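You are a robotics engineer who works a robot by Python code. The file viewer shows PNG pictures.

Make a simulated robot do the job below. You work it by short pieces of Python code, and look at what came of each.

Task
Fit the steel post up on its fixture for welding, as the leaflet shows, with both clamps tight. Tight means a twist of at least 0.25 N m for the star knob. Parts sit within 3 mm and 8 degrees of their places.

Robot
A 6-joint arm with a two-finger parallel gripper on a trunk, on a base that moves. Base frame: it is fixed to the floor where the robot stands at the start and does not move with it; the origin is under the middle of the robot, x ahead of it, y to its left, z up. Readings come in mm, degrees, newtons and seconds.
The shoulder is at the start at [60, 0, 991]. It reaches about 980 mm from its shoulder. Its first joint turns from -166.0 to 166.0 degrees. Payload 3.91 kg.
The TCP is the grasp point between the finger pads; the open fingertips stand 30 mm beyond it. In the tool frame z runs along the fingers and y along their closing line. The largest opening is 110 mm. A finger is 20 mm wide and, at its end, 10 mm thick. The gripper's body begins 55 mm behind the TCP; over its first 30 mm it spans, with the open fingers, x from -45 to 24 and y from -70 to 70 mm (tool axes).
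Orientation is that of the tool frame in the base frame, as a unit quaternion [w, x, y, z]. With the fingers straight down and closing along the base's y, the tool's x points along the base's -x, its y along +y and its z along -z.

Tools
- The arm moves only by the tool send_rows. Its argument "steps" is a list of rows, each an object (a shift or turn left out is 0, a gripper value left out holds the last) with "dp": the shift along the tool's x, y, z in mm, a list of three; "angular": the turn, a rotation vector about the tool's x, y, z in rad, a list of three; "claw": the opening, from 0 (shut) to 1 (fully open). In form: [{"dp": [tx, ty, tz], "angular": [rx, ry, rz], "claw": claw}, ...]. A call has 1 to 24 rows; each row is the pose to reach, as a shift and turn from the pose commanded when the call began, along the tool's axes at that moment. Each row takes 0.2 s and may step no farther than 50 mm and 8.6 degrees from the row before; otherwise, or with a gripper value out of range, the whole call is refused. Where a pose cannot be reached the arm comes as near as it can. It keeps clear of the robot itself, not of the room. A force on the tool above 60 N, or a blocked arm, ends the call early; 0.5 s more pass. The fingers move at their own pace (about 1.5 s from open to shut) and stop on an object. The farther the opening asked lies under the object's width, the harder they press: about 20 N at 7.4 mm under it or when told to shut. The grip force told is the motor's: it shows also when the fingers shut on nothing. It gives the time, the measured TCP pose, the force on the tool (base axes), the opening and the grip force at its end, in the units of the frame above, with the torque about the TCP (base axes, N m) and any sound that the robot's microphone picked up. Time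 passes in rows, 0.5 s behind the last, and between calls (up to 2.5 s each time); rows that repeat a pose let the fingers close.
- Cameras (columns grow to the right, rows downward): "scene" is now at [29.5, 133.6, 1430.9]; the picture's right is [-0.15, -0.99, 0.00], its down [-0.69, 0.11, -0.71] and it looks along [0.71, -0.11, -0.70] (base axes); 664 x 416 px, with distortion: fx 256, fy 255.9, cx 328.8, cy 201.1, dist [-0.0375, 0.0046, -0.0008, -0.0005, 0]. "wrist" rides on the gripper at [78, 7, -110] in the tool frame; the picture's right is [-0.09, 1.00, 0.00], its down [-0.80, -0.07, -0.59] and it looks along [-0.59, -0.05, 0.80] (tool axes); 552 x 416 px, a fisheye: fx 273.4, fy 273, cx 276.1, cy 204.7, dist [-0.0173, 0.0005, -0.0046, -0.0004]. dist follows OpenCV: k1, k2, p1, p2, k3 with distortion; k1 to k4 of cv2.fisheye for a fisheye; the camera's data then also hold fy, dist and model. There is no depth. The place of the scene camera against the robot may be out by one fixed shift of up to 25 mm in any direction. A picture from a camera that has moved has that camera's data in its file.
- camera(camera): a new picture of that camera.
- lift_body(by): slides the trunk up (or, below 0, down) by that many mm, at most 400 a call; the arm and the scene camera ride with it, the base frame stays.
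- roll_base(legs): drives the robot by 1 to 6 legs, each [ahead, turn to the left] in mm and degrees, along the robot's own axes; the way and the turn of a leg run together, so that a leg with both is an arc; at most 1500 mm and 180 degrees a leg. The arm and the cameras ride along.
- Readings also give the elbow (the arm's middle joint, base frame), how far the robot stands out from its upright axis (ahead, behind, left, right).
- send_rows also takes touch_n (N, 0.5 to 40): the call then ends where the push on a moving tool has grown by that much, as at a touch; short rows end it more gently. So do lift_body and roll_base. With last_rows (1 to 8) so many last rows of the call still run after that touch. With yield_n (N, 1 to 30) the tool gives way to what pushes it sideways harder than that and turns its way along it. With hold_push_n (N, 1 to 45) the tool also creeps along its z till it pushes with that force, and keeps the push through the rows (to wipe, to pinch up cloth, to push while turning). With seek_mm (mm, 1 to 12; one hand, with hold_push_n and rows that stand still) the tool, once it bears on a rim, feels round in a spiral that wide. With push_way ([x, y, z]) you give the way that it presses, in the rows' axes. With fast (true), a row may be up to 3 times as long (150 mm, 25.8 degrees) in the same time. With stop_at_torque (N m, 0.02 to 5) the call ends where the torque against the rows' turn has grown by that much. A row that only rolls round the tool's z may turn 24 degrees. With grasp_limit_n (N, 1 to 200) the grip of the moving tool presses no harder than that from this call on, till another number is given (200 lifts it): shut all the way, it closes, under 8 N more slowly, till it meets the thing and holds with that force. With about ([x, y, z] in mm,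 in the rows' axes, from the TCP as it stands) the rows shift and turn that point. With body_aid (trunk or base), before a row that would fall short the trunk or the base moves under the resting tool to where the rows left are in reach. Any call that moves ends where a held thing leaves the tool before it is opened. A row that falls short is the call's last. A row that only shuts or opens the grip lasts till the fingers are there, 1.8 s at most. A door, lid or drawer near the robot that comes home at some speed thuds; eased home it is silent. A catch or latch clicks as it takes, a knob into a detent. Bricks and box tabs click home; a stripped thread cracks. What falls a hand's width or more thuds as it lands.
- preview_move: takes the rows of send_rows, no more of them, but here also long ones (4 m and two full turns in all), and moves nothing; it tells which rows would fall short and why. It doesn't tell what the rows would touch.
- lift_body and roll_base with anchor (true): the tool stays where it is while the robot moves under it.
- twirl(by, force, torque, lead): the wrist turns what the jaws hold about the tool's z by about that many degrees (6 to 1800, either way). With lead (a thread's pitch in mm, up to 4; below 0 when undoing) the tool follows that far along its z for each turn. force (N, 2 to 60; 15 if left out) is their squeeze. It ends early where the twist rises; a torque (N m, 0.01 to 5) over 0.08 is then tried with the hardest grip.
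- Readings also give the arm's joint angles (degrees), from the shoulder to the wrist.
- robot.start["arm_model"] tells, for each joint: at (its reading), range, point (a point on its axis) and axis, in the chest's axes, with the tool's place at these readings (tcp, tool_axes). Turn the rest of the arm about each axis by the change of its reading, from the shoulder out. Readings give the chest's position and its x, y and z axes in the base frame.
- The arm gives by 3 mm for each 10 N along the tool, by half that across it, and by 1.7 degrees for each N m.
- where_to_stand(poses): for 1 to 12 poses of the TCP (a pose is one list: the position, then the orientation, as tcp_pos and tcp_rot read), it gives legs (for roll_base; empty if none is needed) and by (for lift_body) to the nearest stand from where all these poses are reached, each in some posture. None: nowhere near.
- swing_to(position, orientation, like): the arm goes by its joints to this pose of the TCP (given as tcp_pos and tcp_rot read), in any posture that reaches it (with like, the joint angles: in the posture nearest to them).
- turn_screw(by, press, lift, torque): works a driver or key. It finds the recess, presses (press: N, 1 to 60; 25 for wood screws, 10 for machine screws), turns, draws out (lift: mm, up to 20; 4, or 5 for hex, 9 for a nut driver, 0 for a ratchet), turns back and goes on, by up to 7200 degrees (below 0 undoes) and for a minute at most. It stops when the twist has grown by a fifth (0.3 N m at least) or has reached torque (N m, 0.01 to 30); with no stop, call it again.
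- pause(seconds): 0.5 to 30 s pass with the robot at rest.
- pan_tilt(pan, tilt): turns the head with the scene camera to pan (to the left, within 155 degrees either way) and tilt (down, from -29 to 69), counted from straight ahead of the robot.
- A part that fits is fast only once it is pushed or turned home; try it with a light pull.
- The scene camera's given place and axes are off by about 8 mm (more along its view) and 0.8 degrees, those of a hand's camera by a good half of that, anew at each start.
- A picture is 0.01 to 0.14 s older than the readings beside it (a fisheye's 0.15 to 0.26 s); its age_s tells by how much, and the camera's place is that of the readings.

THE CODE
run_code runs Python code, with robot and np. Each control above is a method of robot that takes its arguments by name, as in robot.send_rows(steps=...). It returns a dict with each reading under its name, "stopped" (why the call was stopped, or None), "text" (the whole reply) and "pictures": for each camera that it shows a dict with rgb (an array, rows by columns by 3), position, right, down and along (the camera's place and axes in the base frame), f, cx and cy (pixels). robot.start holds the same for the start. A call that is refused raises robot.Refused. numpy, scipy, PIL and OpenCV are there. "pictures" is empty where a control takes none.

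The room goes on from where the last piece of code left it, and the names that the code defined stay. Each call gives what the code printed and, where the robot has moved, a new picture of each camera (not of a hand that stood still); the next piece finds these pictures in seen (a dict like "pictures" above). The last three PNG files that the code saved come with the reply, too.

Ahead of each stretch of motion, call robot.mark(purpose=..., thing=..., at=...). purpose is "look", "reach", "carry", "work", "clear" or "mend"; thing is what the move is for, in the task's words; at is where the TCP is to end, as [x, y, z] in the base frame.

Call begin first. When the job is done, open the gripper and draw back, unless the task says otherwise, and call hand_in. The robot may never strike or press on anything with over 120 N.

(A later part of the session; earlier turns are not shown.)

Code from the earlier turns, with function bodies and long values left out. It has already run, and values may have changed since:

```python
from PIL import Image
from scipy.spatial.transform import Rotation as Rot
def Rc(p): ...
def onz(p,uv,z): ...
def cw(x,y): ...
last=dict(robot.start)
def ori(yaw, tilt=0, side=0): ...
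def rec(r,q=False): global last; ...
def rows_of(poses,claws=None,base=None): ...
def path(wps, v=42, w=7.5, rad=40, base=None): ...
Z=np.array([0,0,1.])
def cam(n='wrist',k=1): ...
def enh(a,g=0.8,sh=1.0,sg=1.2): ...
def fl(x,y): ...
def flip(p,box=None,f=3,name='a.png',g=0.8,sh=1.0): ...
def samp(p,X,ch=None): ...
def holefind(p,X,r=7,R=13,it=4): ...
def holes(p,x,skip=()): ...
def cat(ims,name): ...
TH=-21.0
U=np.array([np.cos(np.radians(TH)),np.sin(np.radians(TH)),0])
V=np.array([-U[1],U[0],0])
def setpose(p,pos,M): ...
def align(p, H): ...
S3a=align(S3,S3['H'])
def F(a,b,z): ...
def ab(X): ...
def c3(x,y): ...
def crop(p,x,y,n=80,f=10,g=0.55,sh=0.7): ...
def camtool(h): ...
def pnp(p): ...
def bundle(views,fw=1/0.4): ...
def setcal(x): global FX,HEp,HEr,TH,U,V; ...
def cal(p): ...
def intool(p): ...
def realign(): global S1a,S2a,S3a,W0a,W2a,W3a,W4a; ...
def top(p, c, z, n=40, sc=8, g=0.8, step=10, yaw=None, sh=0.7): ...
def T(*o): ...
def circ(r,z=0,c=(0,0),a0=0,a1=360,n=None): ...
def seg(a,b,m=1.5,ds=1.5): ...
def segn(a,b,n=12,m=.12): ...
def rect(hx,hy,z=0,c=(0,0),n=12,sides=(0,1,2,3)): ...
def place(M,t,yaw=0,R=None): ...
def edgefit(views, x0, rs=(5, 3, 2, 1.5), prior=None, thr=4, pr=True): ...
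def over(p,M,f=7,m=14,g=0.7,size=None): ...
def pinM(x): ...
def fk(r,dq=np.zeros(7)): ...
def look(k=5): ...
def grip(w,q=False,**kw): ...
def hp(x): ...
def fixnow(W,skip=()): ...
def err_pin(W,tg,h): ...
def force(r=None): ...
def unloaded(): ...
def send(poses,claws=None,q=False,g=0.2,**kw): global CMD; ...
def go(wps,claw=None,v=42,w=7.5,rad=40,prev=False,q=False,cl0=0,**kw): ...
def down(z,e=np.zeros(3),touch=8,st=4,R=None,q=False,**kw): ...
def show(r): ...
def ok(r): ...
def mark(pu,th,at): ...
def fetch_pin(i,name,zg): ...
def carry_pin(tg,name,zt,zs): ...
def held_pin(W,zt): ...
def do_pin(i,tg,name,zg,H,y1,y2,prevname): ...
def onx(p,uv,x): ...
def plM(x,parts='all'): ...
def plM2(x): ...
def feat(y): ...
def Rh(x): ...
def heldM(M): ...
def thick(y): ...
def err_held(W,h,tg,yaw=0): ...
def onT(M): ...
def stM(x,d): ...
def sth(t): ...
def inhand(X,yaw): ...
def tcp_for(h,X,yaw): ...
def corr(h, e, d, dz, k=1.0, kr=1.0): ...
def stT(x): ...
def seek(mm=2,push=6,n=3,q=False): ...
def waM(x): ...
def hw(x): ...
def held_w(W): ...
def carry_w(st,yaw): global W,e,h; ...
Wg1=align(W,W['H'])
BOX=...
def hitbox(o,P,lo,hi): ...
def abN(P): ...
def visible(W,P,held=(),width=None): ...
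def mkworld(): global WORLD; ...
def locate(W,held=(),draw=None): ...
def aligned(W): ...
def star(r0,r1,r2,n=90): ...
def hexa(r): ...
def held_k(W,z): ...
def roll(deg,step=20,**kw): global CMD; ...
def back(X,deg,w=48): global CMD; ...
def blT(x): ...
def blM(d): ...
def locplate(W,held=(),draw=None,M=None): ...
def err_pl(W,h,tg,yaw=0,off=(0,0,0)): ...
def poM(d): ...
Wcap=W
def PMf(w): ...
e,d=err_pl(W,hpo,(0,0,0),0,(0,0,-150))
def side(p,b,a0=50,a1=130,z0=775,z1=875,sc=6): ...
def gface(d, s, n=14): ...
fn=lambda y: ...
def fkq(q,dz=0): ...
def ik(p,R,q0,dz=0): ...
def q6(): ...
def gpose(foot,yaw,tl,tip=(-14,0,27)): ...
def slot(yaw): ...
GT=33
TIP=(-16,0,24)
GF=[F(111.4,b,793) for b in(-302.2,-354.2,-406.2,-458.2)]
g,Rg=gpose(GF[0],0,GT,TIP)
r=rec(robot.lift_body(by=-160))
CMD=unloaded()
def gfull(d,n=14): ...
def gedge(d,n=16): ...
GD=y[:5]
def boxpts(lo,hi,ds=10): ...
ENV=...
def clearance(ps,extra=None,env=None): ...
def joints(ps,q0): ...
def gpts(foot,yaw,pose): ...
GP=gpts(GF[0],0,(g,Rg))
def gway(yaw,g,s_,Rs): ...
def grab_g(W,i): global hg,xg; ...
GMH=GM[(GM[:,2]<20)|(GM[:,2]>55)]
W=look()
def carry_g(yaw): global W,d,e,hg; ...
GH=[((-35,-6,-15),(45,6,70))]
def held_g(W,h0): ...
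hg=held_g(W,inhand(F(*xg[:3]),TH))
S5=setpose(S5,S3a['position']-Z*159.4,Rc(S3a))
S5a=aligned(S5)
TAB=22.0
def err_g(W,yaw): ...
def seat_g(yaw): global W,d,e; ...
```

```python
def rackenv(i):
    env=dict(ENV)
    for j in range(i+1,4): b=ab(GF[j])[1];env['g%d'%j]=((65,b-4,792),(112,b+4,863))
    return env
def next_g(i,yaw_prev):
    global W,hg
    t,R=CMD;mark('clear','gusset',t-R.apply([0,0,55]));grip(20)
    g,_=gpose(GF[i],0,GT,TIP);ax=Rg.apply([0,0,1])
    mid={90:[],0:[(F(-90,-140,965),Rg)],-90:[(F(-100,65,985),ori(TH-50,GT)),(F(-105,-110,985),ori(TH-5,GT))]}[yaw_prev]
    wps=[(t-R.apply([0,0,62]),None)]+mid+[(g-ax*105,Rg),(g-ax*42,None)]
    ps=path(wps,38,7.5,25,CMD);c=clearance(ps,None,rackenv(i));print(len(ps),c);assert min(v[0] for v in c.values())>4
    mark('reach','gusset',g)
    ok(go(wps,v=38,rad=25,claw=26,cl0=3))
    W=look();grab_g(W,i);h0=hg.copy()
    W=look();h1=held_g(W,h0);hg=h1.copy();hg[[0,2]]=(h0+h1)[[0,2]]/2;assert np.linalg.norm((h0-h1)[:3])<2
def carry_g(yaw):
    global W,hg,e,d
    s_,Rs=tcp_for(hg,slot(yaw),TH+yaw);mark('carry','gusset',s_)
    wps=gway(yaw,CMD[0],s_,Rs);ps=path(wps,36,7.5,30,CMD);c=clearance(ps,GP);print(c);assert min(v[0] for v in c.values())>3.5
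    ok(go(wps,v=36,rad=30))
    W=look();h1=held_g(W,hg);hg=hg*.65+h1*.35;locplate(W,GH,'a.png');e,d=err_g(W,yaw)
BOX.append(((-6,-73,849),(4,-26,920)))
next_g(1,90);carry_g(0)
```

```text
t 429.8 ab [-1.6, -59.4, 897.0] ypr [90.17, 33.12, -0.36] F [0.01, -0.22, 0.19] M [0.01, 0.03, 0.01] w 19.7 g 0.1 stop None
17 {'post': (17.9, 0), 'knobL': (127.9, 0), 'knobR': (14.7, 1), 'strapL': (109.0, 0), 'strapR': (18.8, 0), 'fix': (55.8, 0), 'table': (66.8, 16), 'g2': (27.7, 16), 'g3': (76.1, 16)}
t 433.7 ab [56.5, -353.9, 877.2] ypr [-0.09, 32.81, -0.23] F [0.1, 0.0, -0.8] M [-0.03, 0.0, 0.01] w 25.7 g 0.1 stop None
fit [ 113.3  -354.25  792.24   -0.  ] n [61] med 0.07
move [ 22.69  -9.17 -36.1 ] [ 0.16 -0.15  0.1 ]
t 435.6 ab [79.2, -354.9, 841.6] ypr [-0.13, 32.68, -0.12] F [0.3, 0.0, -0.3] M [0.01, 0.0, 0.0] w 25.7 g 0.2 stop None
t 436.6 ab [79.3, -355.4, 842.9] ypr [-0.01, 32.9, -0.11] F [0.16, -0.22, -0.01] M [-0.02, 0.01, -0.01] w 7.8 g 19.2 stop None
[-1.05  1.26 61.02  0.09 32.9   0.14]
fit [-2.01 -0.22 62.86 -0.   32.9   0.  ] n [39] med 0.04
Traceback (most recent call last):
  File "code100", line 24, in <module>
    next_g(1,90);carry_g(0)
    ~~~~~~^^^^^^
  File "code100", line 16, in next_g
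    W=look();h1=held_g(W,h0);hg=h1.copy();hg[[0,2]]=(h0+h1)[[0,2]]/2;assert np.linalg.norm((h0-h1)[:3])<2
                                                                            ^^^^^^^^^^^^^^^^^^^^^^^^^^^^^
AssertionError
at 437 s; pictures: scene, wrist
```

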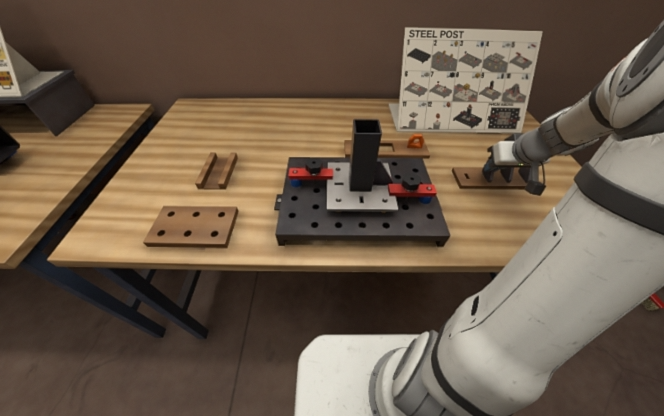

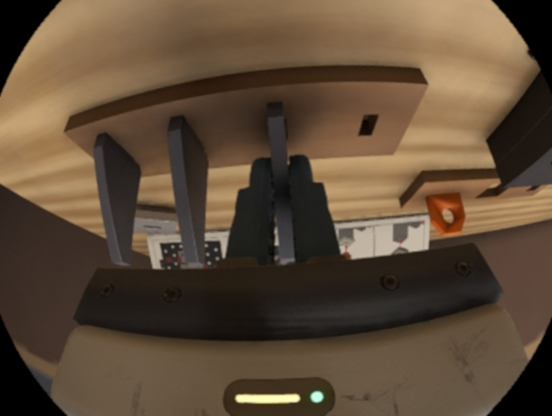

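```python
W=cal(cam('wrist',12))
off=edgefit([(W,lambda o,j=j:onT(gfull(GD))([111.8+o[0],-302.2-52.05*j+o[1],792.4+o[2],0])) for j in(2,3)],[0,0,0],rs=(4,3,2,1))
print(inhand(F(111.8+off[0],-354.25+off[1],792.4+off[2]),TH))
def rackM(d,ns=1): return np.vstack([rect(d[2],d[3],c=(d[0],d[1]),n=50),rect(d[2],d[3],-12.4,c=(d[0],d[1]),n=50,sides=(2,))]+[rect(d[5],d[6],c=(d[4],-302.2-52.05*j),n=6) for j in range(ns)])
RK=edgefit([(W,lambda d:onT(rackM(d))([off[0],off[1],792.4+off[2],0]))],[88,-380,38,105,89.7,10.4,4.3],rs=(6,4,2,1))
over(W,onT(rackM(RK))([off[0],off[1],792.4+off[2],0]),size=1400,g=.55).save('a.png')
```

```text
fit [ 0.86 -1.02  0.92] n [67, 74] med 0.18
[-1.1   0.23 59.76  0.09 32.9   0.14]
fit [  89.99 -379.7    36.07  105.     90.32   10.22    3.97] n [233] med 0.1
at 437 s; pictures: a.png
```

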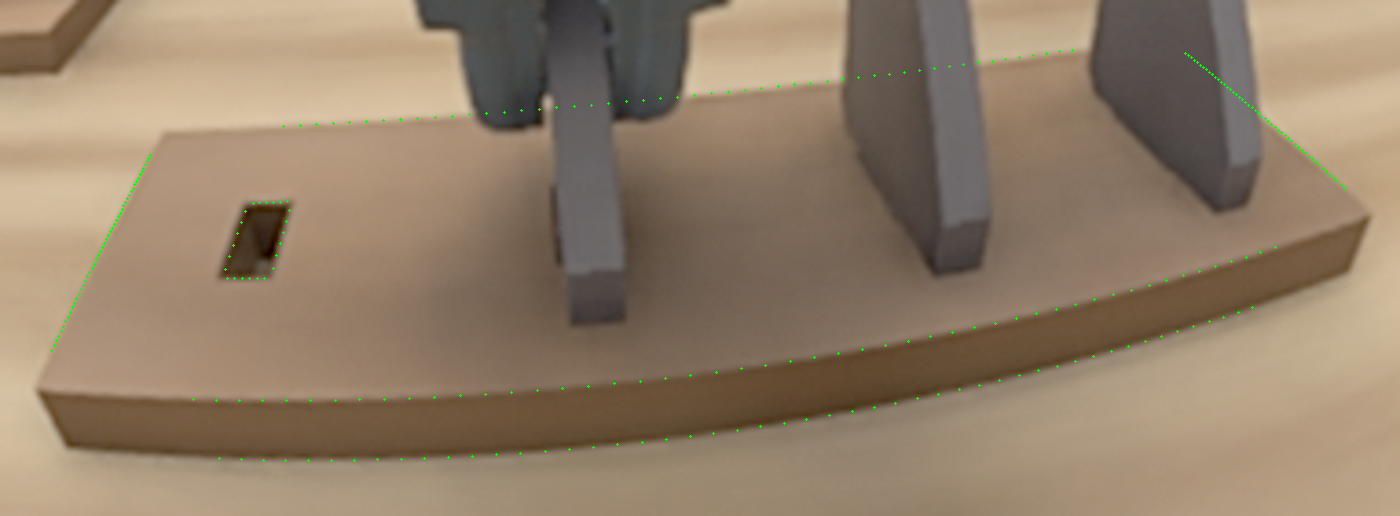

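```python
TAB=21.8
def hg_rack(W,i):
    o=edgefit([(W,lambda o:onT(rackM(RK,i))([o[0],o[1],792.4+o[2],0]))]+[(W,lambda o,j=j:onT(gfull(GD))([111.8+o[0],-302.2-52.05*j+o[1],792.4+o[2],0])) for j in range(i+1,4)],[0,0,0],rs=(4,3,2,1))
    h=inhand(F(111.8+o[0],-302.2-52.05*i+o[1],792.4+o[2]),TH);print('in hand',h);h[[1,3,5]]=[-.1,0,0];return h
def carry_g(yaw):
    global W,hg,e,d
    s_,Rs=tcp_for(hg,slot(yaw),TH+yaw);mark('carry','gusset',s_)
    wps=gway(yaw,CMD[0],s_,Rs);ps=path(wps,36,7.5,30,CMD);c=clearance(ps,GP);print(c);assert min(v[0] for v in c.values())>3.5
    ok(go(wps,v=36,rad=30))
    W=look();held_g(W,hg);locplate(W,GH,'a.png');e,d=err_g(W,yaw);assert np.hypot(*e[:2])<10
hg=hg_rack(W,1)
carry_g(0);seat_g(0)
```

```text
fit [ 0.85 -1.02  0.93] n [233, 65, 74] med 0.12
in hand [-1.1   0.24 59.75  0.09 32.9   0.14]
{'post': (6.5, 16), 'knobL': (79.9, 16), 'knobR': (30.4, 10), 'strapL': (72.8, 16), 'strapR': (43.4, 8), 'fix': (38.2, 16), 'table': (17.9, 0)}
t 439.5 ab [-54.9, -174.9, 964.1] ypr [0.03, 32.82, -0.27] F [0.3, 0.0, -1.0] M [0.01, -0.04, -0.01] w 7.8 g 19.5 stop None
   > out of reach, approached as far as the arm can: row 10 (row 10: the arm would meet the robot's body; short by 36.0 mm and 0.0 degrees)
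fit [-1.2   0.11 59.81 -0.   32.9   0.  ] n [39] med 0.0
plate 97 [-2.48 -0.76  0.87 -0.  ]
err ab [ -8.11 174.3  -64.89] part yaw,pitch,roll [-0.05  0.09 -0.22]
Traceback (most recent call last):
  File "code102", line 13, in <module>
    carry_g(0);seat_g(0)
    ~~~~~~~^^^
  File "code102", line 11, in carry_g
    W=look();held_g(W,hg);locplate(W,GH,'a.png');e,d=err_g(W,yaw);assert np.hypot(*e[:2])<10
                                                                         ^^^^^^^^^^^^^^^^^^^
AssertionError
at 440 s; pictures: scene, wrist, a.png
```

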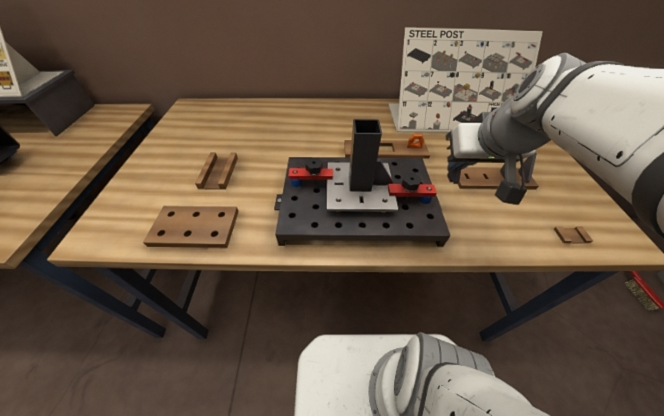

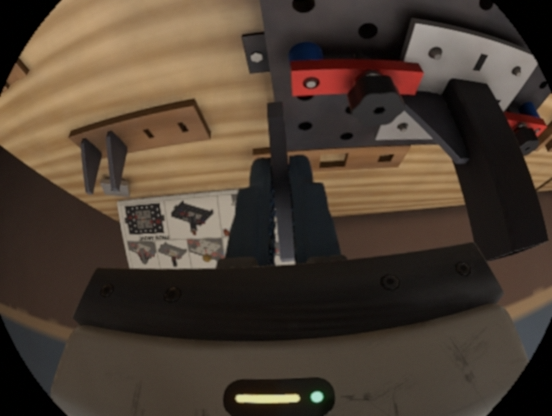

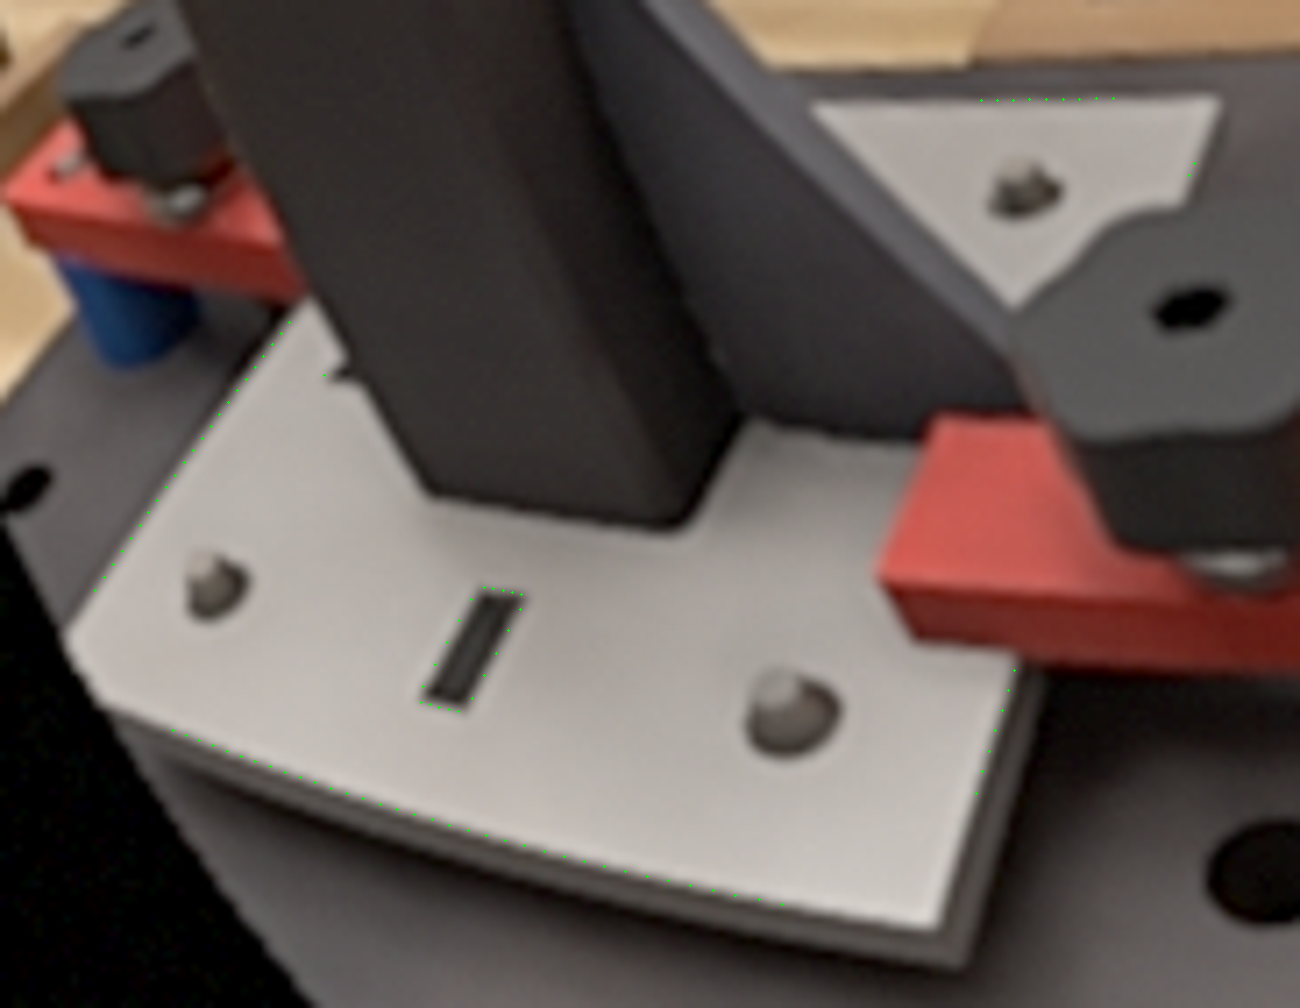

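```python
CMD=unloaded();print(last['joint angles'],last['elbow'])
def pv(wps,v=36,rad=30):
    ps=path(wps,v,7.5,rad,CMD);idx=np.unique(np.linspace(0,len(ps)-1,min(24,len(ps))).round().astype(int))
    t=robot.preview_move(steps=rows_of([ps[i] for i in idx],None,CMD))['text'];print(len(ps),t[:700]);return ps,t.startswith('every row')
s_,Rs=tcp_for(hg,slot(0),TH);print(ab(s_))
for a_,z_ in[(-72,960),(-90,930)]:
    ps,_=pv([(F(a_,-120,z_),Rs),(F(a_,-40,z_-5),Rs),(s_-U*5+Z*24,None),(s_,None)],v=20);print(clearance(ps,GP));o=joints(ps,q6());print(o[:,:3].round().tolist())
s2,R2=tcp_for(hg,slot(180),TH+180)
ps,_=pv(gway(180,CMD[0],s2,R2)[1:]+[(s2,None)])
```

```text
[21.5, -24.5, 0.0, 131.8, 16.3, 42.8, -30.0] [151.1, 337.9, 1210.3]
[-59.83  -0.21 898.42]
13 would fall short: row 1, 2, 3, 4, 5, 6, 7, 8, 9, 10, 11, 12, 13 (row 1: the arm would meet the robot's body; short by 7.0 mm and 0.0 degrees; another posture of the arm reaches the last pose; with body_aid the robot looks for a place from which the rows are in reach)
{'post': (1.5, 12), 'knobL': (76.1, 12), 'knobR': (11.1, 5), 'strapL': (64.7, 12), 'strapR': (35.3, 7), 'fix': (14.2, 12), 'table': (59.2, 12)}
n 13 min [-23. -30. 132. -23.  33. -28.   0.] max [ 20. -22. 141.  15.  43.  40.   0.] step [5. 2. 1. 4. 2. 8. 0.]
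[[20.0, -26.0, 132.0], [16.0, -27.0, 134.0], [12.0, -29.0, 135.0], [7.0, -30.0, 135.0], [2.0, -30.0, 136.0], [-3.0, -30.0, 136.0], [-9.0, -30.0, 136.0], [-14.0, -29.0, 136.0], [-18.0, -27.0, 137.0], [-21.0, -26.0, 138.0], [-23.0, -24.0, 139.0], [-23.0, -22.0, 140.0], [-23.0, -22.0, 141.0]]
13 would fall short: row 1, 2, 3, 4, 5, 6, 7, 8, 9, 10, 11, 12, 13 (row 1: the arm would meet the robot's body; short by 8.0 mm and 0.0 degrees; another posture of the arm reaches the last pose; with body_aid the robot looks for a place from which the rows are in reach)
{'post': (1.5, 12), 'knobL': (76.1, 12), 'knobR': (3.6, 3), 'strapL': (64.7, 12), 'strapR': (23.5, 7), 'fix': (14.2, 12), 'table': (59.2, 12)}
n 13 min [-23. -32. 133. -23.  33. -29.   0.] max [ 20. -22. 142.  16.  42.  40.   0.] step [ 6.  3.  3.  6.  2. 10.  0.]
[[20.0, -26.0, 133.0], [18.0, -27.0, 135.0], [15.0, -29.0, 138.0], [11.0, -31.0, 140.0], [6.0, -32.0, 141.0], [-0.0, -32.0, 142.0], [-7.0, -32.0, 142.0], [-13.0, -31.0, 142.0], [-17.0, -29.0, 141.0], [-21.0, -26.0, 139.0], [-23.0, -24.0, 139.0], [-23.0, -22.0, 140.0], [-23.0, -22.0, 141.0]]
28 would fall short: row 22, 23, 24 (row 22: joint 6 at its end (1 is at the shoulder); short by 4.0 mm and 20.0 degrees; another posture of the arm reaches the last pose; with body_aid the robot looks for a place from which the rows are in reach)
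at 440 s; pictures: scene, wrist
```

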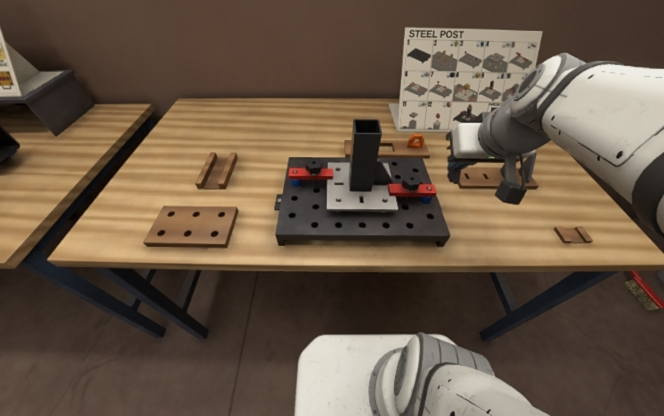

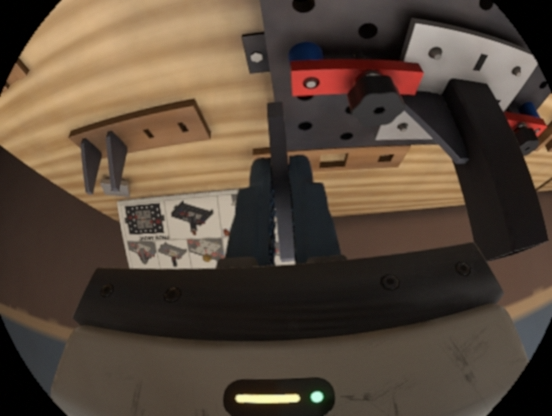

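```python
wN=[(F(-100,-120,975),ori(TH,8)),(F(-100,-10,950),ori(TH,10)),(s_-U*5+Z*24,Rs)]
ps,_=pv(wN+[(s_,None)],v=30);print(clearance(ps,GP));o=joints(ps,q6());print(o[:,:3].round().tolist())
for yw in (174,177,179):
    s2,R2=tcp_for(hg,slot(180),TH+yw)
    ps,_=pv(gway(180,CMD[0],s2,R2)[1:]+[(s2,None)]);o=joints(ps,q6());print(o[-5:,3:6].round(1).tolist())
```

```text
13 would fall short: row 2, 3, 4, 5, 6, 7, 8, 9, 10, 11, 12, 13 (row 2: the arm would meet the robot's body; short by 20.0 mm and 7.0 degrees; another posture of the arm reaches the last pose; with body_aid the robot looks for a place from which the rows are in reach)
{'post': (1.5, 12), 'knobL': (76.1, 12), 'knobR': (32.9, 2), 'strapL': (64.7, 12), 'strapR': (43.5, 12), 'fix': (14.2, 12), 'table': (59.2, 12)}
n 13 min [-23. -25. 124. -23.  33. -26.   0.] max [ 20. -21. 141.  13.  69.  40.   0.] step [6. 2. 4. 8. 9. 8. 0.]
[[20.0, -25.0, 131.0], [16.0, -24.0, 128.0], [11.0, -24.0, 126.0], [7.0, -22.0, 124.0], [1.0, -22.0, 125.0], [-5.0, -22.0, 126.0], [-11.0, -22.0, 126.0], [-16.0, -21.0, 127.0], [-19.0, -22.0, 130.0], [-21.0, -23.0, 134.0], [-23.0, -24.0, 137.0], [-23.0, -23.0, 140.0], [-23.0, -22.0, 141.0]]
28 every row is in reach
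n 28 min [  -7.  -23.   70.    8.   44. -167.    0.] max [ 29.  28. 131.  35. 112. -36.   0.] step [ 3.  4.  5.  5.  5. 11.  0.]
[[9.5, 111.9, -162.7], [7.8, 109.8, -165.9], [7.7, 104.8, -166.4], [7.6, 101.1, -166.9], [7.6, 99.3, -167.1]]
28 every row is in reach
n 28 min [  -8.  -23.   70.    6.   44. -169.    0.] max [ 29.  29. 131.  35. 112. -36.   0.] step [ 3.  4.  5.  5.  5. 11.  0.]
[[8.4, 112.3, -164.7], [6.5, 110.3, -168.3], [6.4, 105.3, -168.6], [6.4, 101.6, -169.0], [6.4, 99.7, -169.2]]
28 every row is in reach
n 28 min [  -9.  -23.   70.    6.   44. -171.    0.] max [ 29.  29. 131.  35. 113. -36.   0.] step [ 3.  4.  5.  5.  5. 11.  0.]
[[7.6, 112.6, -166.1], [5.6, 110.6, -169.8], [5.6, 105.6, -170.1], [5.6, 101.8, -170.4], [5.5, 99.9, -170.5]]
at 440 s; pictures: scene, wrist
```

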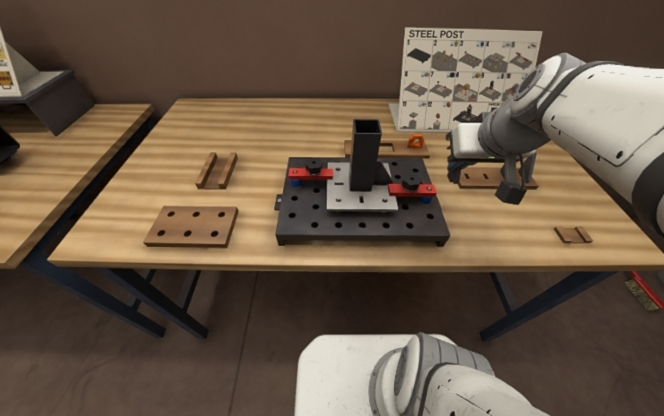

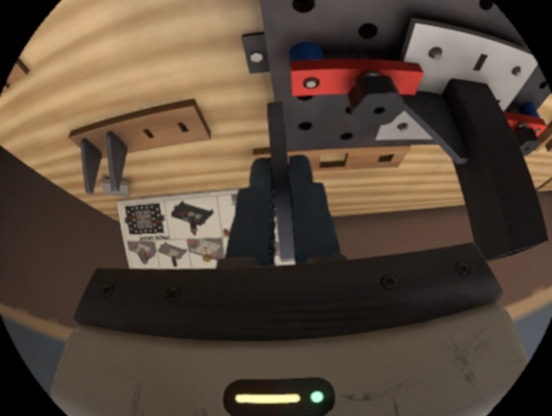

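```python
q=q6()
for j2 in(-20,-17,-14):
    qs=[q+(np.array([21.5,j2,125,0,60,0])-q)*k/3 for k in(1,2,3)]+[np.array([j1,j2,125,0,60,0]) for j1 in range(15,-70,-7)]
    print(j2,robot.preview_move(steps=rows_of([fkq(a) for a in qs],None,CMD))['text'][:110])
print('cap',T((Wg1,fl(1521,55)),(W0a,cw(228,572)),(S3a,(493.3,182.3))), ab(onz(Wcap,(166.5,207),796)))
def joints2(ps,q0,sh):
    return joints([(p-sh,R) for p,R in ps],q0)
for da,db,dz in[(-50,-102,0),(-50,-102,40)]:
    sh=U*da+V*db+Z*dz;print('---',da,db,dz)
    st=(CMD[0]+sh,CMD[1])
    w=[(F(-15,-200,975),Rs),(F(-75,-70,970),Rs),(s_-U*14+Z*62,Rs),(s_-U*5+Z*24,None),(s_,None)]
    ps=path(w,30,7.5,30,st);print(clearance(ps,GP));o=joints2(ps,q,sh);print(o[:,:2].round().tolist())
    s3,R3=tcp_for(hg,slot(-90),TH-90);gi,_=gpose(GF[2],0,GT,TIP)
    w=[(gi+Z*60,None),(F(-15,-200,985),Rs),(F(-95,-50,985),ori(TH-10,GT)),(F(-95,60,990),ori(TH-50,GT)),(s3+V*14+Z*82,R3),(s3+V*5+Z*24,None)]
    ps=path(w,36,7.5,30,(gi,Rg));print(clearance(ps,GP));o=joints2(ps,q,sh);print(o[:,:2].round().tolist())
    s2,R2=tcp_for(hg,slot(180),TH+180);gi,_=gpose(GF[3],0,GT,TIP)
    ps=path(gway(180,gi,s2,R2),36,7.5,30,(gi,Rg));o=joints2(ps,q,sh)
```

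```text
-20 every row is in reach
-17 would fall short: row 3, 4, 5, 6, 7 (row 3: the arm would meet the robot's body; short by 15.0 mm and 9.0 degr
-14 every row is in reach
cap (array([ 226.18, -507.74,  801.17]), array([1. , 0.4, 0.7])) [ 231.55 -513.28  796.  ]
--- -50 -102 0
{'post': (1.5, 14), 'knobL': (76.1, 14), 'knobR': (22.2, 8), 'strapL': (64.7, 14), 'strapR': (43.5, 14), 'fix': (14.2, 14), 'table': (59.2, 14)}
n 15 min [-37. -24. 123. -34.  36. -26.   0.] max [ 19.  -7. 131.  14.  45.  60.   0.] step [6. 3. 3. 5. 4. 9. 0.]
[[19.0, -24.0], [14.0, -22.0], [9.0, -19.0], [4.0, -16.0], [-0.0, -15.0], [-5.0, -16.0], [-11.0, -17.0], [-17.0, -18.0], [-23.0, -18.0], [-29.0, -17.0], [-34.0, -14.0], [-37.0, -12.0], [-37.0, -10.0], [-36.0, -8.0], [-36.0, -7.0]]
{'post': (6.2, 26), 'knobL': (5.8, 25), 'knobR': (36.8, 11), 'strapL': (7.9, 26), 'strapR': (63.8, 9), 'fix': (38.2, 26), 'table': (19.2, 0)}
n 27 min [-51. -19.  78. -35.  29. -53.   0.] max [ 29.  25. 124.  32. 100. 134.   0.] step [ 8.  4.  5.  7.  6. 14.  0.]
[[29.0, 13.0], [28.0, 11.0], [27.0, 7.0], [24.0, 3.0], [20.0, -1.0], [17.0, -4.0], [12.0, -8.0], [7.0, -11.0], [2.0, -14.0], [-5.0, -16.0], [-13.0, -18.0], [-21.0, -19.0], [-29.0, -19.0], [-36.0, -17.0], [-41.0, -13.0], [-45.0, -9.0], [-48.0, -5.0], [-50.0, -1.0], [-51.0, 3.0], [-50.0, 7.0], [-48.0, 11.0], [-45.0, 15.0], [-43.0, 19.0], [-42.0, 23.0], [-40.0, 25.0], [-40.0, 25.0], [-40.0, 25.0]]
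n 29 min [ -17.   12.   52.   10.   33. -162.    0.] max [ 34.  39. 107.  35. 119. -54.   0.] step [3. 3. 5. 3. 4. 6. 0.]
--- -50 -102 40
{'post': (1.5, 14), 'knobL': (76.1, 14), 'knobR': (22.3, 8), 'strapL': (64.7, 14), 'strapR': (43.5, 14), 'fix': (14.2, 14), 'table': (59.2, 14)}
n 15 min [-37. -24. 128. -40.  30. -27.   0.] max [ 19.  -4. 132.  15.  41.  68.   0.] step [ 6.  3.  2.  6.  4. 10.  0.]
[[19.0, -24.0], [14.0, -21.0], [9.0, -18.0], [5.0, -15.0], [0.0, -13.0], [-5.0, -14.0], [-11.0, -15.0], [-17.0, -16.0], [-23.0, -16.0], [-28.0, -15.0], [-33.0, -13.0], [-37.0, -10.0], [-37.0, -7.0], [-36.0, -5.0], [-36.0, -4.0]]
{'post': (6.2, 26), 'knobL': (5.8, 25), 'knobR': (36.8, 11), 'strapL': (7.9, 26), 'strapR': (63.8, 9), 'fix': (38.2, 26), 'table': (19.2, 0)}
n 27 min [-51. -17.  83. -36.  24. -60.   0.] max [ 29.  27. 130.  39.  95. 136.   0.] step [ 8.  4.  5.  9.  6. 15.  0.]
[[29.0, 16.0], [28.0, 14.0], [27.0, 10.0], [24.0, 6.0], [20.0, 2.0], [17.0, -2.0], [12.0, -6.0], [7.0, -9.0], [2.0, -12.0], [-5.0, -15.0], [-13.0, -16.0], [-21.0, -17.0], [-29.0, -17.0], [-36.0, -15.0], [-41.0, -12.0], [-45.0, -8.0], [-48.0, -4.0], [-50.0, 1.0], [-51.0, 5.0], [-50.0, 9.0], [-48.0, 12.0], [-45.0, 16.0], [-43.0, 20.0], [-42.0, 24.0], [-40.0, 26.0], [-40.0, 26.0], [-40.0, 27.0]]
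n 29 min [ -17.   14.   59.   10.   28. -163.    0.] max [ 34.  39. 110.  40. 113. -60.   0.] step [3. 2. 4. 5. 4. 6. 0.]
at 440 s; pictures: scene, wrist
```

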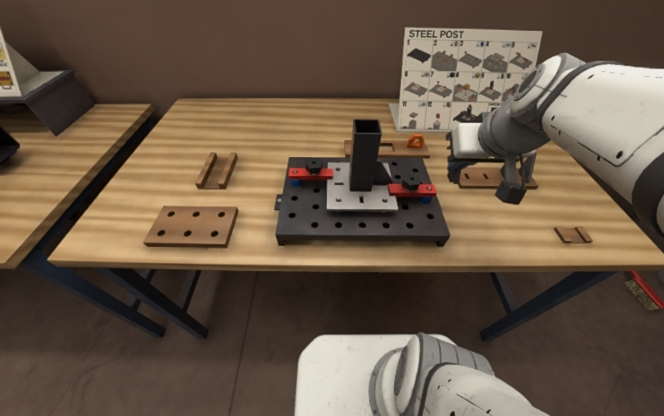

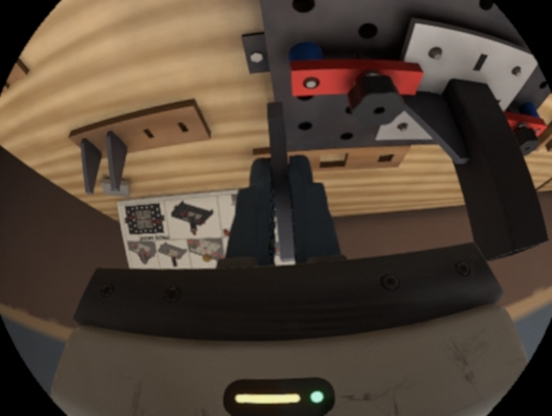

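```python
def pvq(wps,v=30,rad=30):
    ps=path(wps,v,7.5,rad,CMD);idx=np.unique(np.linspace(0,len(ps)-1,min(24,len(ps))).round().astype(int))
    return ps,robot.preview_move(steps=rows_of([ps[i] for i in idx],None,CMD))['text']
for tl,a1,z1,a2,z2 in[(0,-55,965,-95,950),(-10,-70,965,-105,940),(10,-40,975,-85,945),(20,-20,975,-75,950),(33,-10,975,-70,955)]:
    w=[(F(a1,-165,z1),ori(TH,(tl+33)/2)),(F((a1+2*a2)/3,-115,z1),ori(TH,tl)),(F(a2,-30,z2),ori(TH,tl)),(s_-U*5+Z*24,Rs),(s_,None)]
    ps,t=pvq(w);print(tl,len(ps),t[:150]);print(clearance(ps[:-2],GP));o=joints(ps,q6());print(o[:,:3].round().tolist())
```

```text
0 15 would fall short: row 3, 4, 5, 6, 7 (row 3: the arm would meet the robot's body; short by 4.0 mm and 3.0 degrees; another posture of the arm reaches t
{'post': (7.2, 12), 'knobL': (81.8, 12), 'knobR': (24.9, 3), 'strapL': (75.1, 12), 'strapR': (41.5, 1), 'fix': (38.0, 12), 'table': (83.0, 12)}
n 15 min [-23. -24. 120. -23.  33. -27.   0.] max [ 20. -15. 141.  13.  75.  40.   0.] step [5. 3. 4. 8. 8. 9. 0.]
[[20.0, -24.0, 130.0], [18.0, -21.0, 127.0], [15.0, -19.0, 124.0], [11.0, -17.0, 122.0], [6.0, -15.0, 120.0], [2.0, -15.0, 120.0], [-4.0, -16.0, 121.0], [-9.0, -16.0, 122.0], [-12.0, -17.0, 124.0], [-15.0, -19.0, 127.0], [-17.0, -21.0, 130.0], [-20.0, -23.0, 134.0], [-23.0, -24.0, 138.0], [-23.0, -23.0, 140.0], [-23.0, -22.0, 141.0]]
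-10 17 would fall short: row 4, 5, 6, 7, 8, 9, 10 (row 4: the arm would meet the robot's body; short by 13.0 mm and 8.0 degrees; another posture of the arm r
{'post': (7.4, 14), 'knobL': (82.1, 14), 'knobR': (36.8, 4), 'strapL': (75.5, 14), 'strapR': (42.4, 1), 'fix': (37.8, 14), 'table': (82.8, 14)}
n 17 min [-23. -24. 118. -23.  33. -27.   0.] max [ 21. -12. 141.  13.  84.  40.   0.] step [5. 3. 4. 8. 8. 8. 0.]
[[21.0, -24.0, 130.0], [19.0, -22.0, 127.0], [17.0, -19.0, 124.0], [14.0, -17.0, 121.0], [10.0, -15.0, 119.0], [6.0, -12.0, 118.0], [2.0, -12.0, 118.0], [-3.0, -12.0, 119.0], [-8.0, -12.0, 120.0], [-11.0, -13.0, 122.0], [-13.0, -16.0, 125.0], [-15.0, -18.0, 128.0], [-18.0, -20.0, 131.0], [-20.0, -22.0, 134.0], [-23.0, -24.0, 137.0], [-23.0, -23.0, 140.0], [-23.0, -22.0, 141.0]]
10 12 would fall short: row 3, 4 (row 3: the arm would meet the robot's body; short by 22.0 mm and 6.0 degrees; another posture of the arm reaches the last 
{'post': (7.4, 9), 'knobL': (83.2, 9), 'knobR': (25.1, 5), 'strapL': (76.6, 9), 'strapR': (45.1, 6), 'fix': (38.9, 9), 'table': (83.9, 9)}
n 12 min [-23. -24. 121. -23.  33. -26.   0.] max [ 20. -18. 141.  13.  66.  40.   0.] step [ 6.  3.  5.  8.  9. 10.  0.]
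[[20.0, -23.0, 129.0], [16.0, -20.0, 124.0], [12.0, -19.0, 122.0], [6.0, -18.0, 121.0], [0.0, -19.0, 123.0], [-6.0, -20.0, 125.0], [-11.0, -19.0, 126.0], [-15.0, -21.0, 129.0], [-19.0, -23.0, 133.0], [-22.0, -24.0, 137.0], [-23.0, -23.0, 139.0], [-23.0, -22.0, 141.0]]
20 11 would fall short: row 2 (row 2: the arm would meet the robot's body; short by 5.0 mm and 1.0 degrees; another posture of the arm reaches the last pose
{'post': (7.0, 8), 'knobL': (84.0, 8), 'knobR': (17.8, 5), 'strapL': (77.2, 8), 'strapR': (40.4, 6), 'fix': (40.1, 8), 'table': (85.1, 8)}
n 11 min [-23. -24. 124. -23.  33. -26.   0.] max [ 19. -19. 141.  13.  56.  40.   0.] step [ 6.  4.  5.  9.  9. 12.  0.]
[[19.0, -23.0, 129.0], [16.0, -19.0, 125.0], [11.0, -20.0, 124.0], [7.0, -21.0, 125.0], [1.0, -22.0, 126.0], [-5.0, -23.0, 128.0], [-11.0, -23.0, 129.0], [-17.0, -24.0, 133.0], [-22.0, -24.0, 137.0], [-23.0, -23.0, 140.0], [-23.0, -22.0, 141.0]]
33 11 would fall short: row 4, 5, 6, 7, 8, 9, 10, 11 (row 4: the arm would meet the robot's body; short by 6.0 mm and 0.0 degrees; another posture of the ar
{'post': (7.0, 8), 'knobL': (84.6, 8), 'knobR': (18.1, 5), 'strapL': (77.3, 8), 'strapR': (39.0, 7), 'fix': (42.1, 8), 'table': (87.1, 8)}
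n 11 min [-23. -28. 128. -23.  33. -28.   0.] max [ 20. -21. 141.  15.  42.  40.   0.] step [ 8.  3.  3.  6.  3. 11.  0.]
[[20.0, -23.0, 130.0], [17.0, -21.0, 128.0], [14.0, -21.0, 128.0], [9.0, -25.0, 130.0], [3.0, -27.0, 132.0], [-4.0, -28.0, 134.0], [-11.0, -28.0, 135.0], [-18.0, -27.0, 136.0], [-22.0, -25.0, 138.0], [-23.0, -23.0, 140.0], [-23.0, -22.0, 141.0]]
at 440 s; pictures: scene, wrist
```

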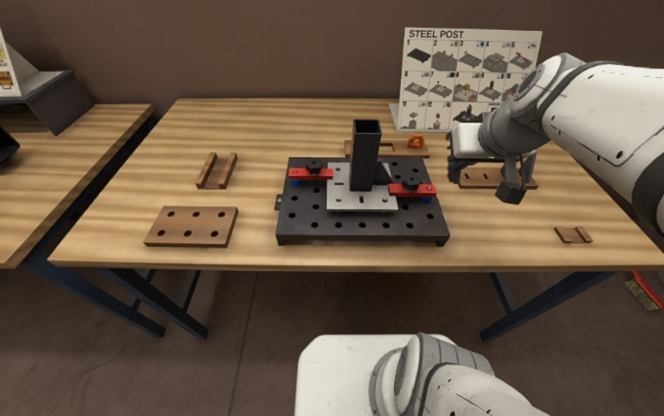

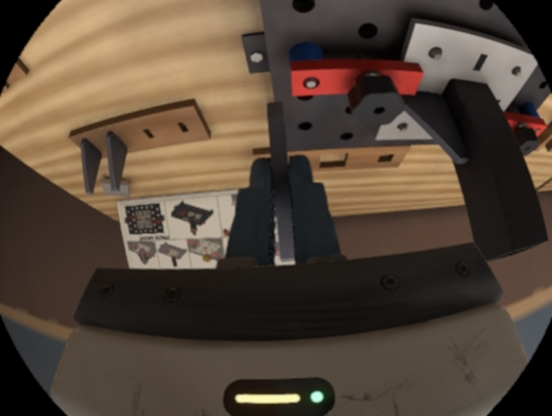

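```python
def send(poses,claws=None,q=False,g=0.2,**kw):
    global CMD
    r=rec(robot.send_rows(steps=rows_of(poses,claws,CMD),**kw),q)
    t,R=unloaded()
    if 'out of reach' in r['text'] and not r['stopped']: r['stopped']='out of reach'
    if r['stopped'] or 'hold_push_n' in kw or 'yield_n' in kw: CMD=(t,R)
    else:
        p,Rc_=poses[-1];CMD=(p+g*(t-p),Rot.from_rotvec(g*(R*Rc_.inv()).as_rotvec())*Rc_)
    return r
good=None
for tl in(20,18,22,16):
    for a1 in(-30,-40,-25,-35):
        w=[(F(a1,-150,972),ori(TH,(tl+33)/2-3)),(F(-62,-100,968),ori(TH,tl)),(F(-78,-30,950),ori(TH,tl)),(s_-U*5+Z*24,Rs)]
        ps,t=pvq(w);print(tl,a1,t[:50])
        if t.startswith('every') and good is None: good=w;print(clearance(ps,GP))
assert good
mark('carry','gusset',s_)
ok(go(good,v=30,rad=30))
W=look();held_g(W,hg);locplate(W,GH,'a.png');e,d=err_g(W,0)
```

```text
20 -30 every row is in reach
{'post': (6.5, 9), 'knobL': (79.9, 9), 'knobR': (16.6, 4), 'strapL': (72.8, 9), 'strapR': (40.1, 6), 'fix': (38.2, 9), 'table': (83.2, 9)}
20 -40 every row is in reach
20 -25 would fall short: row 2 (row 2: the arm would meet
20 -35 every row is in reach
18 -30 every row is in reach
18 -40 every row is in reach
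18 -25 would fall short: row 2, 3 (row 2: the arm would m
18 -35 every row is in reach
22 -30 would fall short: row 5, 6, 7, 8, 9 (row 5: the ar
22 -40 would fall short: row 5, 6, 7, 8, 9 (row 5: the ar
22 -25 would fall short: row 2, 5, 6, 7, 8, 9 (row 2: the
22 -35 would fall short: row 5, 6, 7, 8, 9 (row 5: the ar
16 -30 would fall short: row 2, 3 (row 2: the arm would m
16 -40 every row is in reach
16 -25 would fall short: row 2, 3 (row 2: the arm would m
16 -35 every row is in reach
t 442.4 ab [-61.0, 0.9, 921.9] ypr [-0.02, 33.01, -0.09] F [-0.2, -0.1, -1.5] M [0.0, 0.01, -0.04] w 7.8 g 19.8 stop None
fit [-0.68  0.01 58.93 -0.   32.9   0.  ] n [40] med 0.02
plate 96 [-0.52 -0.4  -0.24 -0.02]
err ab [  0.86  -0.95 -24.31] part yaw,pitch,roll [-0.1   0.01 -0.06]
at 443 s; pictures: scene, wrist, a.png
```

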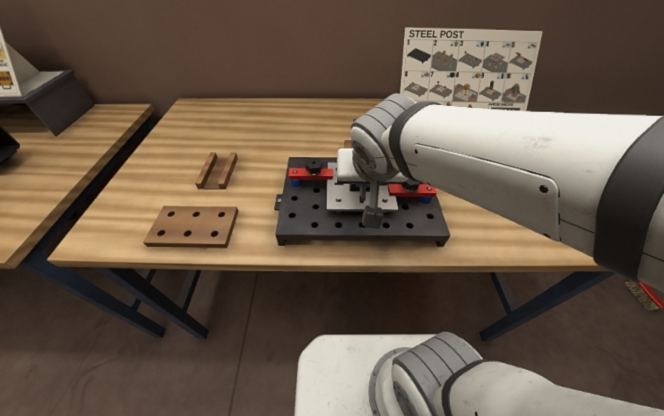

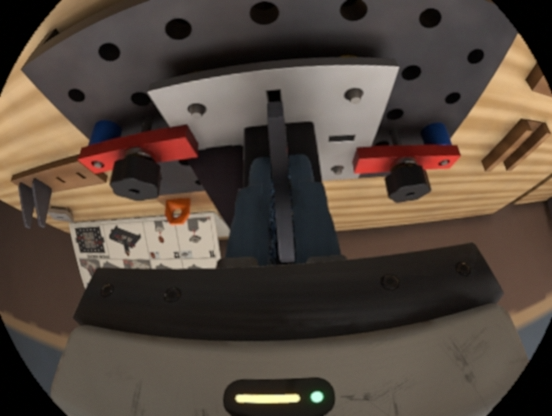

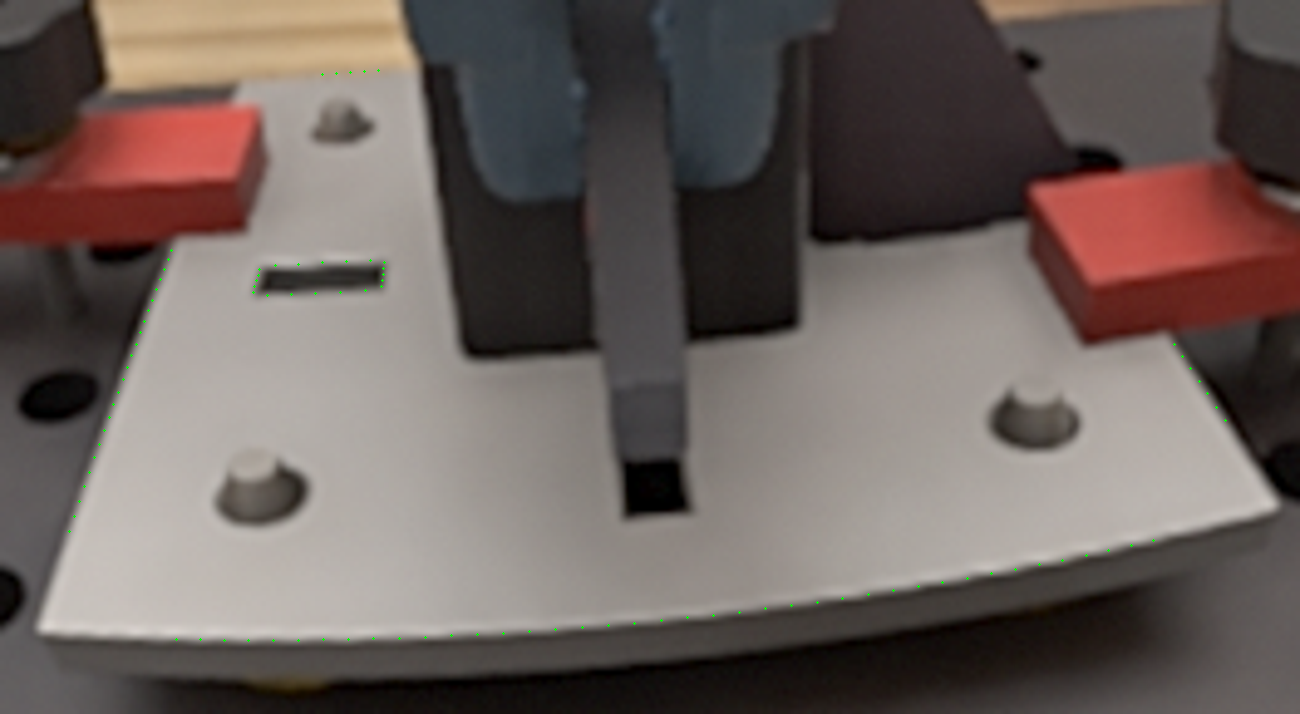

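```python
seat_g(0)
```

```text
err ab [  0.86  -0.95 -24.31] part yaw,pitch,roll [-0.1   0.01 -0.06]
t 443.9 ab [-60.9, 0.2, 912.1] ypr [-0.14, 32.9, -0.08] F [0.5, 0.1, -1.7] M [0.01, 0.02, -0.01] w 7.8 g 20.0 stop None
plate 95 [-0.24 -0.01  0.32 -0.03]
err ab [  0.05  -0.24 -12.86] part yaw,pitch,roll [-0.1   0.01 -0.06]
t 446.8 ab [-59.6, -0.3, 897.4] ypr [-0.06, 32.99, 0.04] F [-0.3, -0.6, 0.4] M [-0.03, -0.02, -0.02] w 7.8 g 19.4 stop stopped in row 8: the force on the tool changed by as much as was asked; the commanded pose now lies on the row's line, as far along as the tool got
   > stopped in row 8: the force on the tool changed by as much as was asked; the commanded pose now lies on the row's line, as far along as the tool got
plate 90 [ 0.73 -0.19 -0.62  0.  ]
err ab [-0.32 -0.09  0.38] part yaw,pitch,roll [ 0.02 -0.09  0.03]
fit [-0.98 -0.19 59.19 -0.   32.9   0.  ] n [40] med 0.02
t 447.3 ab [-59.6, -0.3, 897.4] ypr [-0.06, 32.99, 0.04] F [0.3, -0.12, 0.68] M [0.0, 0.01, -0.03] w 7.8 g 19.7 stop None
at 447 s; pictures: scene, wrist
```

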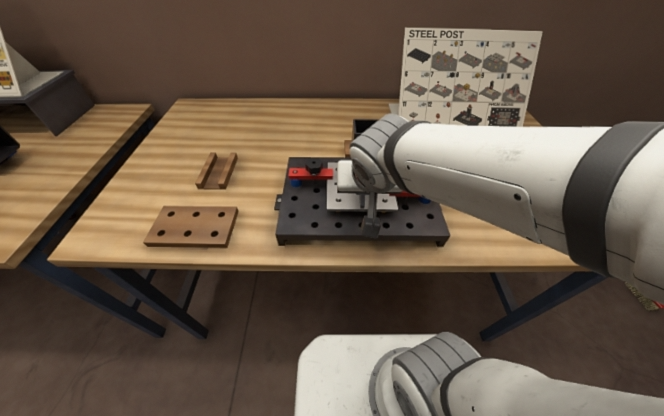

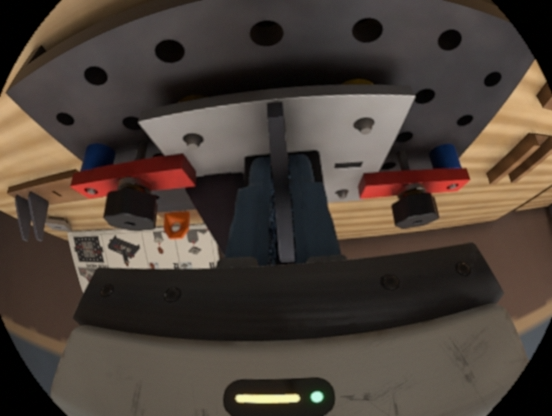

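```python
BOX.append(((-74,-5,849),(-27,5,920)))
ENV['gR']=((-5,-50,849),(3,-26,919));ENV['gN']=((-50,-4,849),(-27,4,919))
t,R=CMD;w=[(t-R.apply([0,0,58]),None)];ps,tx=pvq(w);print(tx);assert tx.startswith('every')
mark('clear','gusset',w[0][0]);grip(20);ok(go(w,v=30))
g,_=gpose(GF[2],0,GT,TIP);mark('reach','gusset',g)
r=rec(robot.roll_base(legs=[[0,-22]]));CMD=unloaded();print(r['robot x, y, heading'],r['joint angles'])
ax=Rg.apply([0,0,1])
w=[(g-ax*110+V*60,Rg),(g-ax*100,Rg),(g-ax*42,None)]
ps,tx=pvq(w,38,25);print(tx,clearance(ps,None,rackenv(2)));o=joints(ps,q6())
```

```text
would fall short: row 2, 3, 4 (row 2: the arm would meet the robot's body; short by 11.0 mm and 0.0 degrees; no clear posture reaches the last pose from here; it does with the base 100.0 mm ahead and 0.0 to the left; it does with the tool turned by [-12.0, 5.0, -8.0] degrees about the base axes; with body_aid the robot looks for a place from which the rows are in reach)
Traceback (most recent call last):
  File "code109", line 4, in <module>
    t,R=CMD;w=[(t-R.apply([0,0,58]),None)];ps,tx=pvq(w);print(tx);assert tx.startswith('every')
                                                                         ~~~~~~~~~~~~~^^^^^^^^^
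AssertionError
at 447 s; pictures: scene, wrist
```

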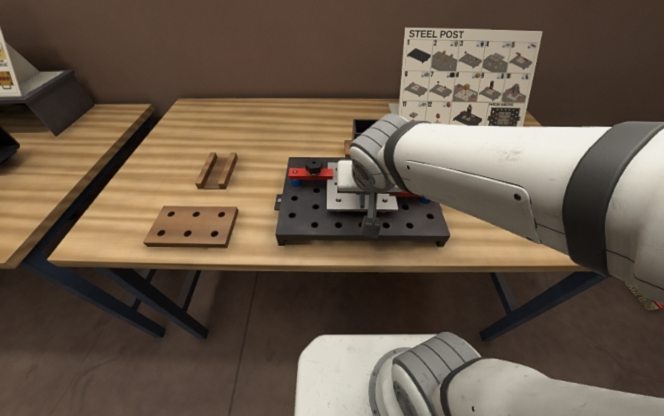

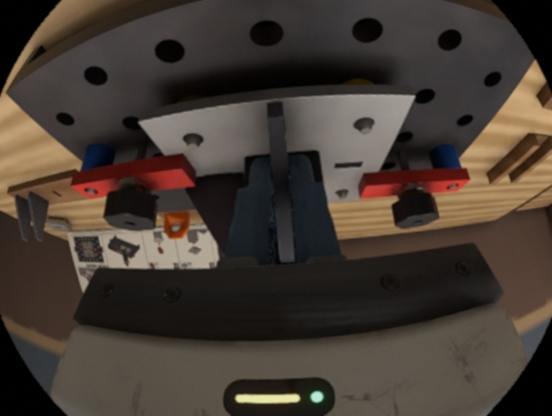

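```python
w=[(F(-80,0,960),ori(TH,14))];ps,tx=pvq(w,24);print(tx,clearance(ps));assert tx.startswith('every')
C=np.r_[last['robot x, y, heading'][:2],0]
sw=[(Rot.from_euler('z',-a,degrees=True).apply(w[0][0]-C)+C,Rot.from_euler('z',-a,degrees=True)*w[0][1]) for a in range(0,25,2)];c=clearance(sw);print(c);assert min(v[0] for v in c.values())>12
mark('clear','gusset',w[0][0]);grip(20);ok(go(w,v=24,rad=30))
g,_=gpose(GF[2],0,GT,TIP);mark('reach','gusset',g)
r=rec(robot.roll_base(legs=[[0,-22]]));CMD=unloaded();print(r['robot x, y, heading'],r['joint angles'])
ax=Rg.apply([0,0,1])
w=[(g-ax*115+V*70,Rg),(g-ax*95,Rg),(g-ax*45,None)]
ps,tx=pvq(w,38,25);print(tx,clearance(ps,None,rackenv(2)));o=joints(ps,q6())
```

```text
every row is in reach {'post': (12.5, 0), 'knobL': (77.8, 0), 'knobR': (63.0, 0), 'strapL': (68.9, 0), 'strapR': (46.2, 0), 'fix': (49.6, 0), 'table': (94.6, 0), 'gR': (34.2, 0), 'gN': (0.0, 0)}
{'post': (23.2, 7), 'knobL': (103.4, 0), 'knobR': (43.2, 8), 'strapL': (111.0, 0), 'strapR': (71.1, 8), 'fix': (103.5, 12), 'table': (148.5, 12), 'gR': (46.7, 6), 'gN': (16.1, 2)}
t 448.1 ab [-59.7, -0.3, 897.2] ypr [-0.06, 32.99, 0.04] F [-0.28, -0.12, 0.19] M [0.0, -0.01, -0.03] w 19.7 g 0.0 stop None
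t 449.5 ab [-79.4, -0.1, 961.1] ypr [-0.14, 14.01, 0.12] F [0.6, 0.3, 0.5] M [0.0, 0.0, -0.03] w 19.7 g 0.0 stop None
t 451.6 ab [-73.5, -141.9, 960.9] ypr [-21.95, 14.03, 0.16] F [0.7, -0.2, 0.5] M [0.01, -0.02, -0.01] w 19.7 g 0.0 stop None
[189.7, 273.1, -42.7] [-19.3, -19.8, 0.0, 125.0, -5.3, 61.6, 22.0]
every row is in reach {'post': (64.0, 0), 'knobL': (212.1, 0), 'knobR': (43.4, 0), 'strapL': (215.6, 0), 'strapR': (63.1, 1), 'fix': (97.4, 2), 'table': (69.3, 10), 'gR': (103.2, 0), 'gN': (114.5, 0), 'g3': (29.0, 10)}
n 11 min [-16. -19. 112.  -4.  37. -67.   0.] max [ 22.  10. 125.  36.  59.  17.   0.] step [ 7.  4.  3.  8.  5. 14.  0.]
at 452 s; pictures: scene, wrist
```

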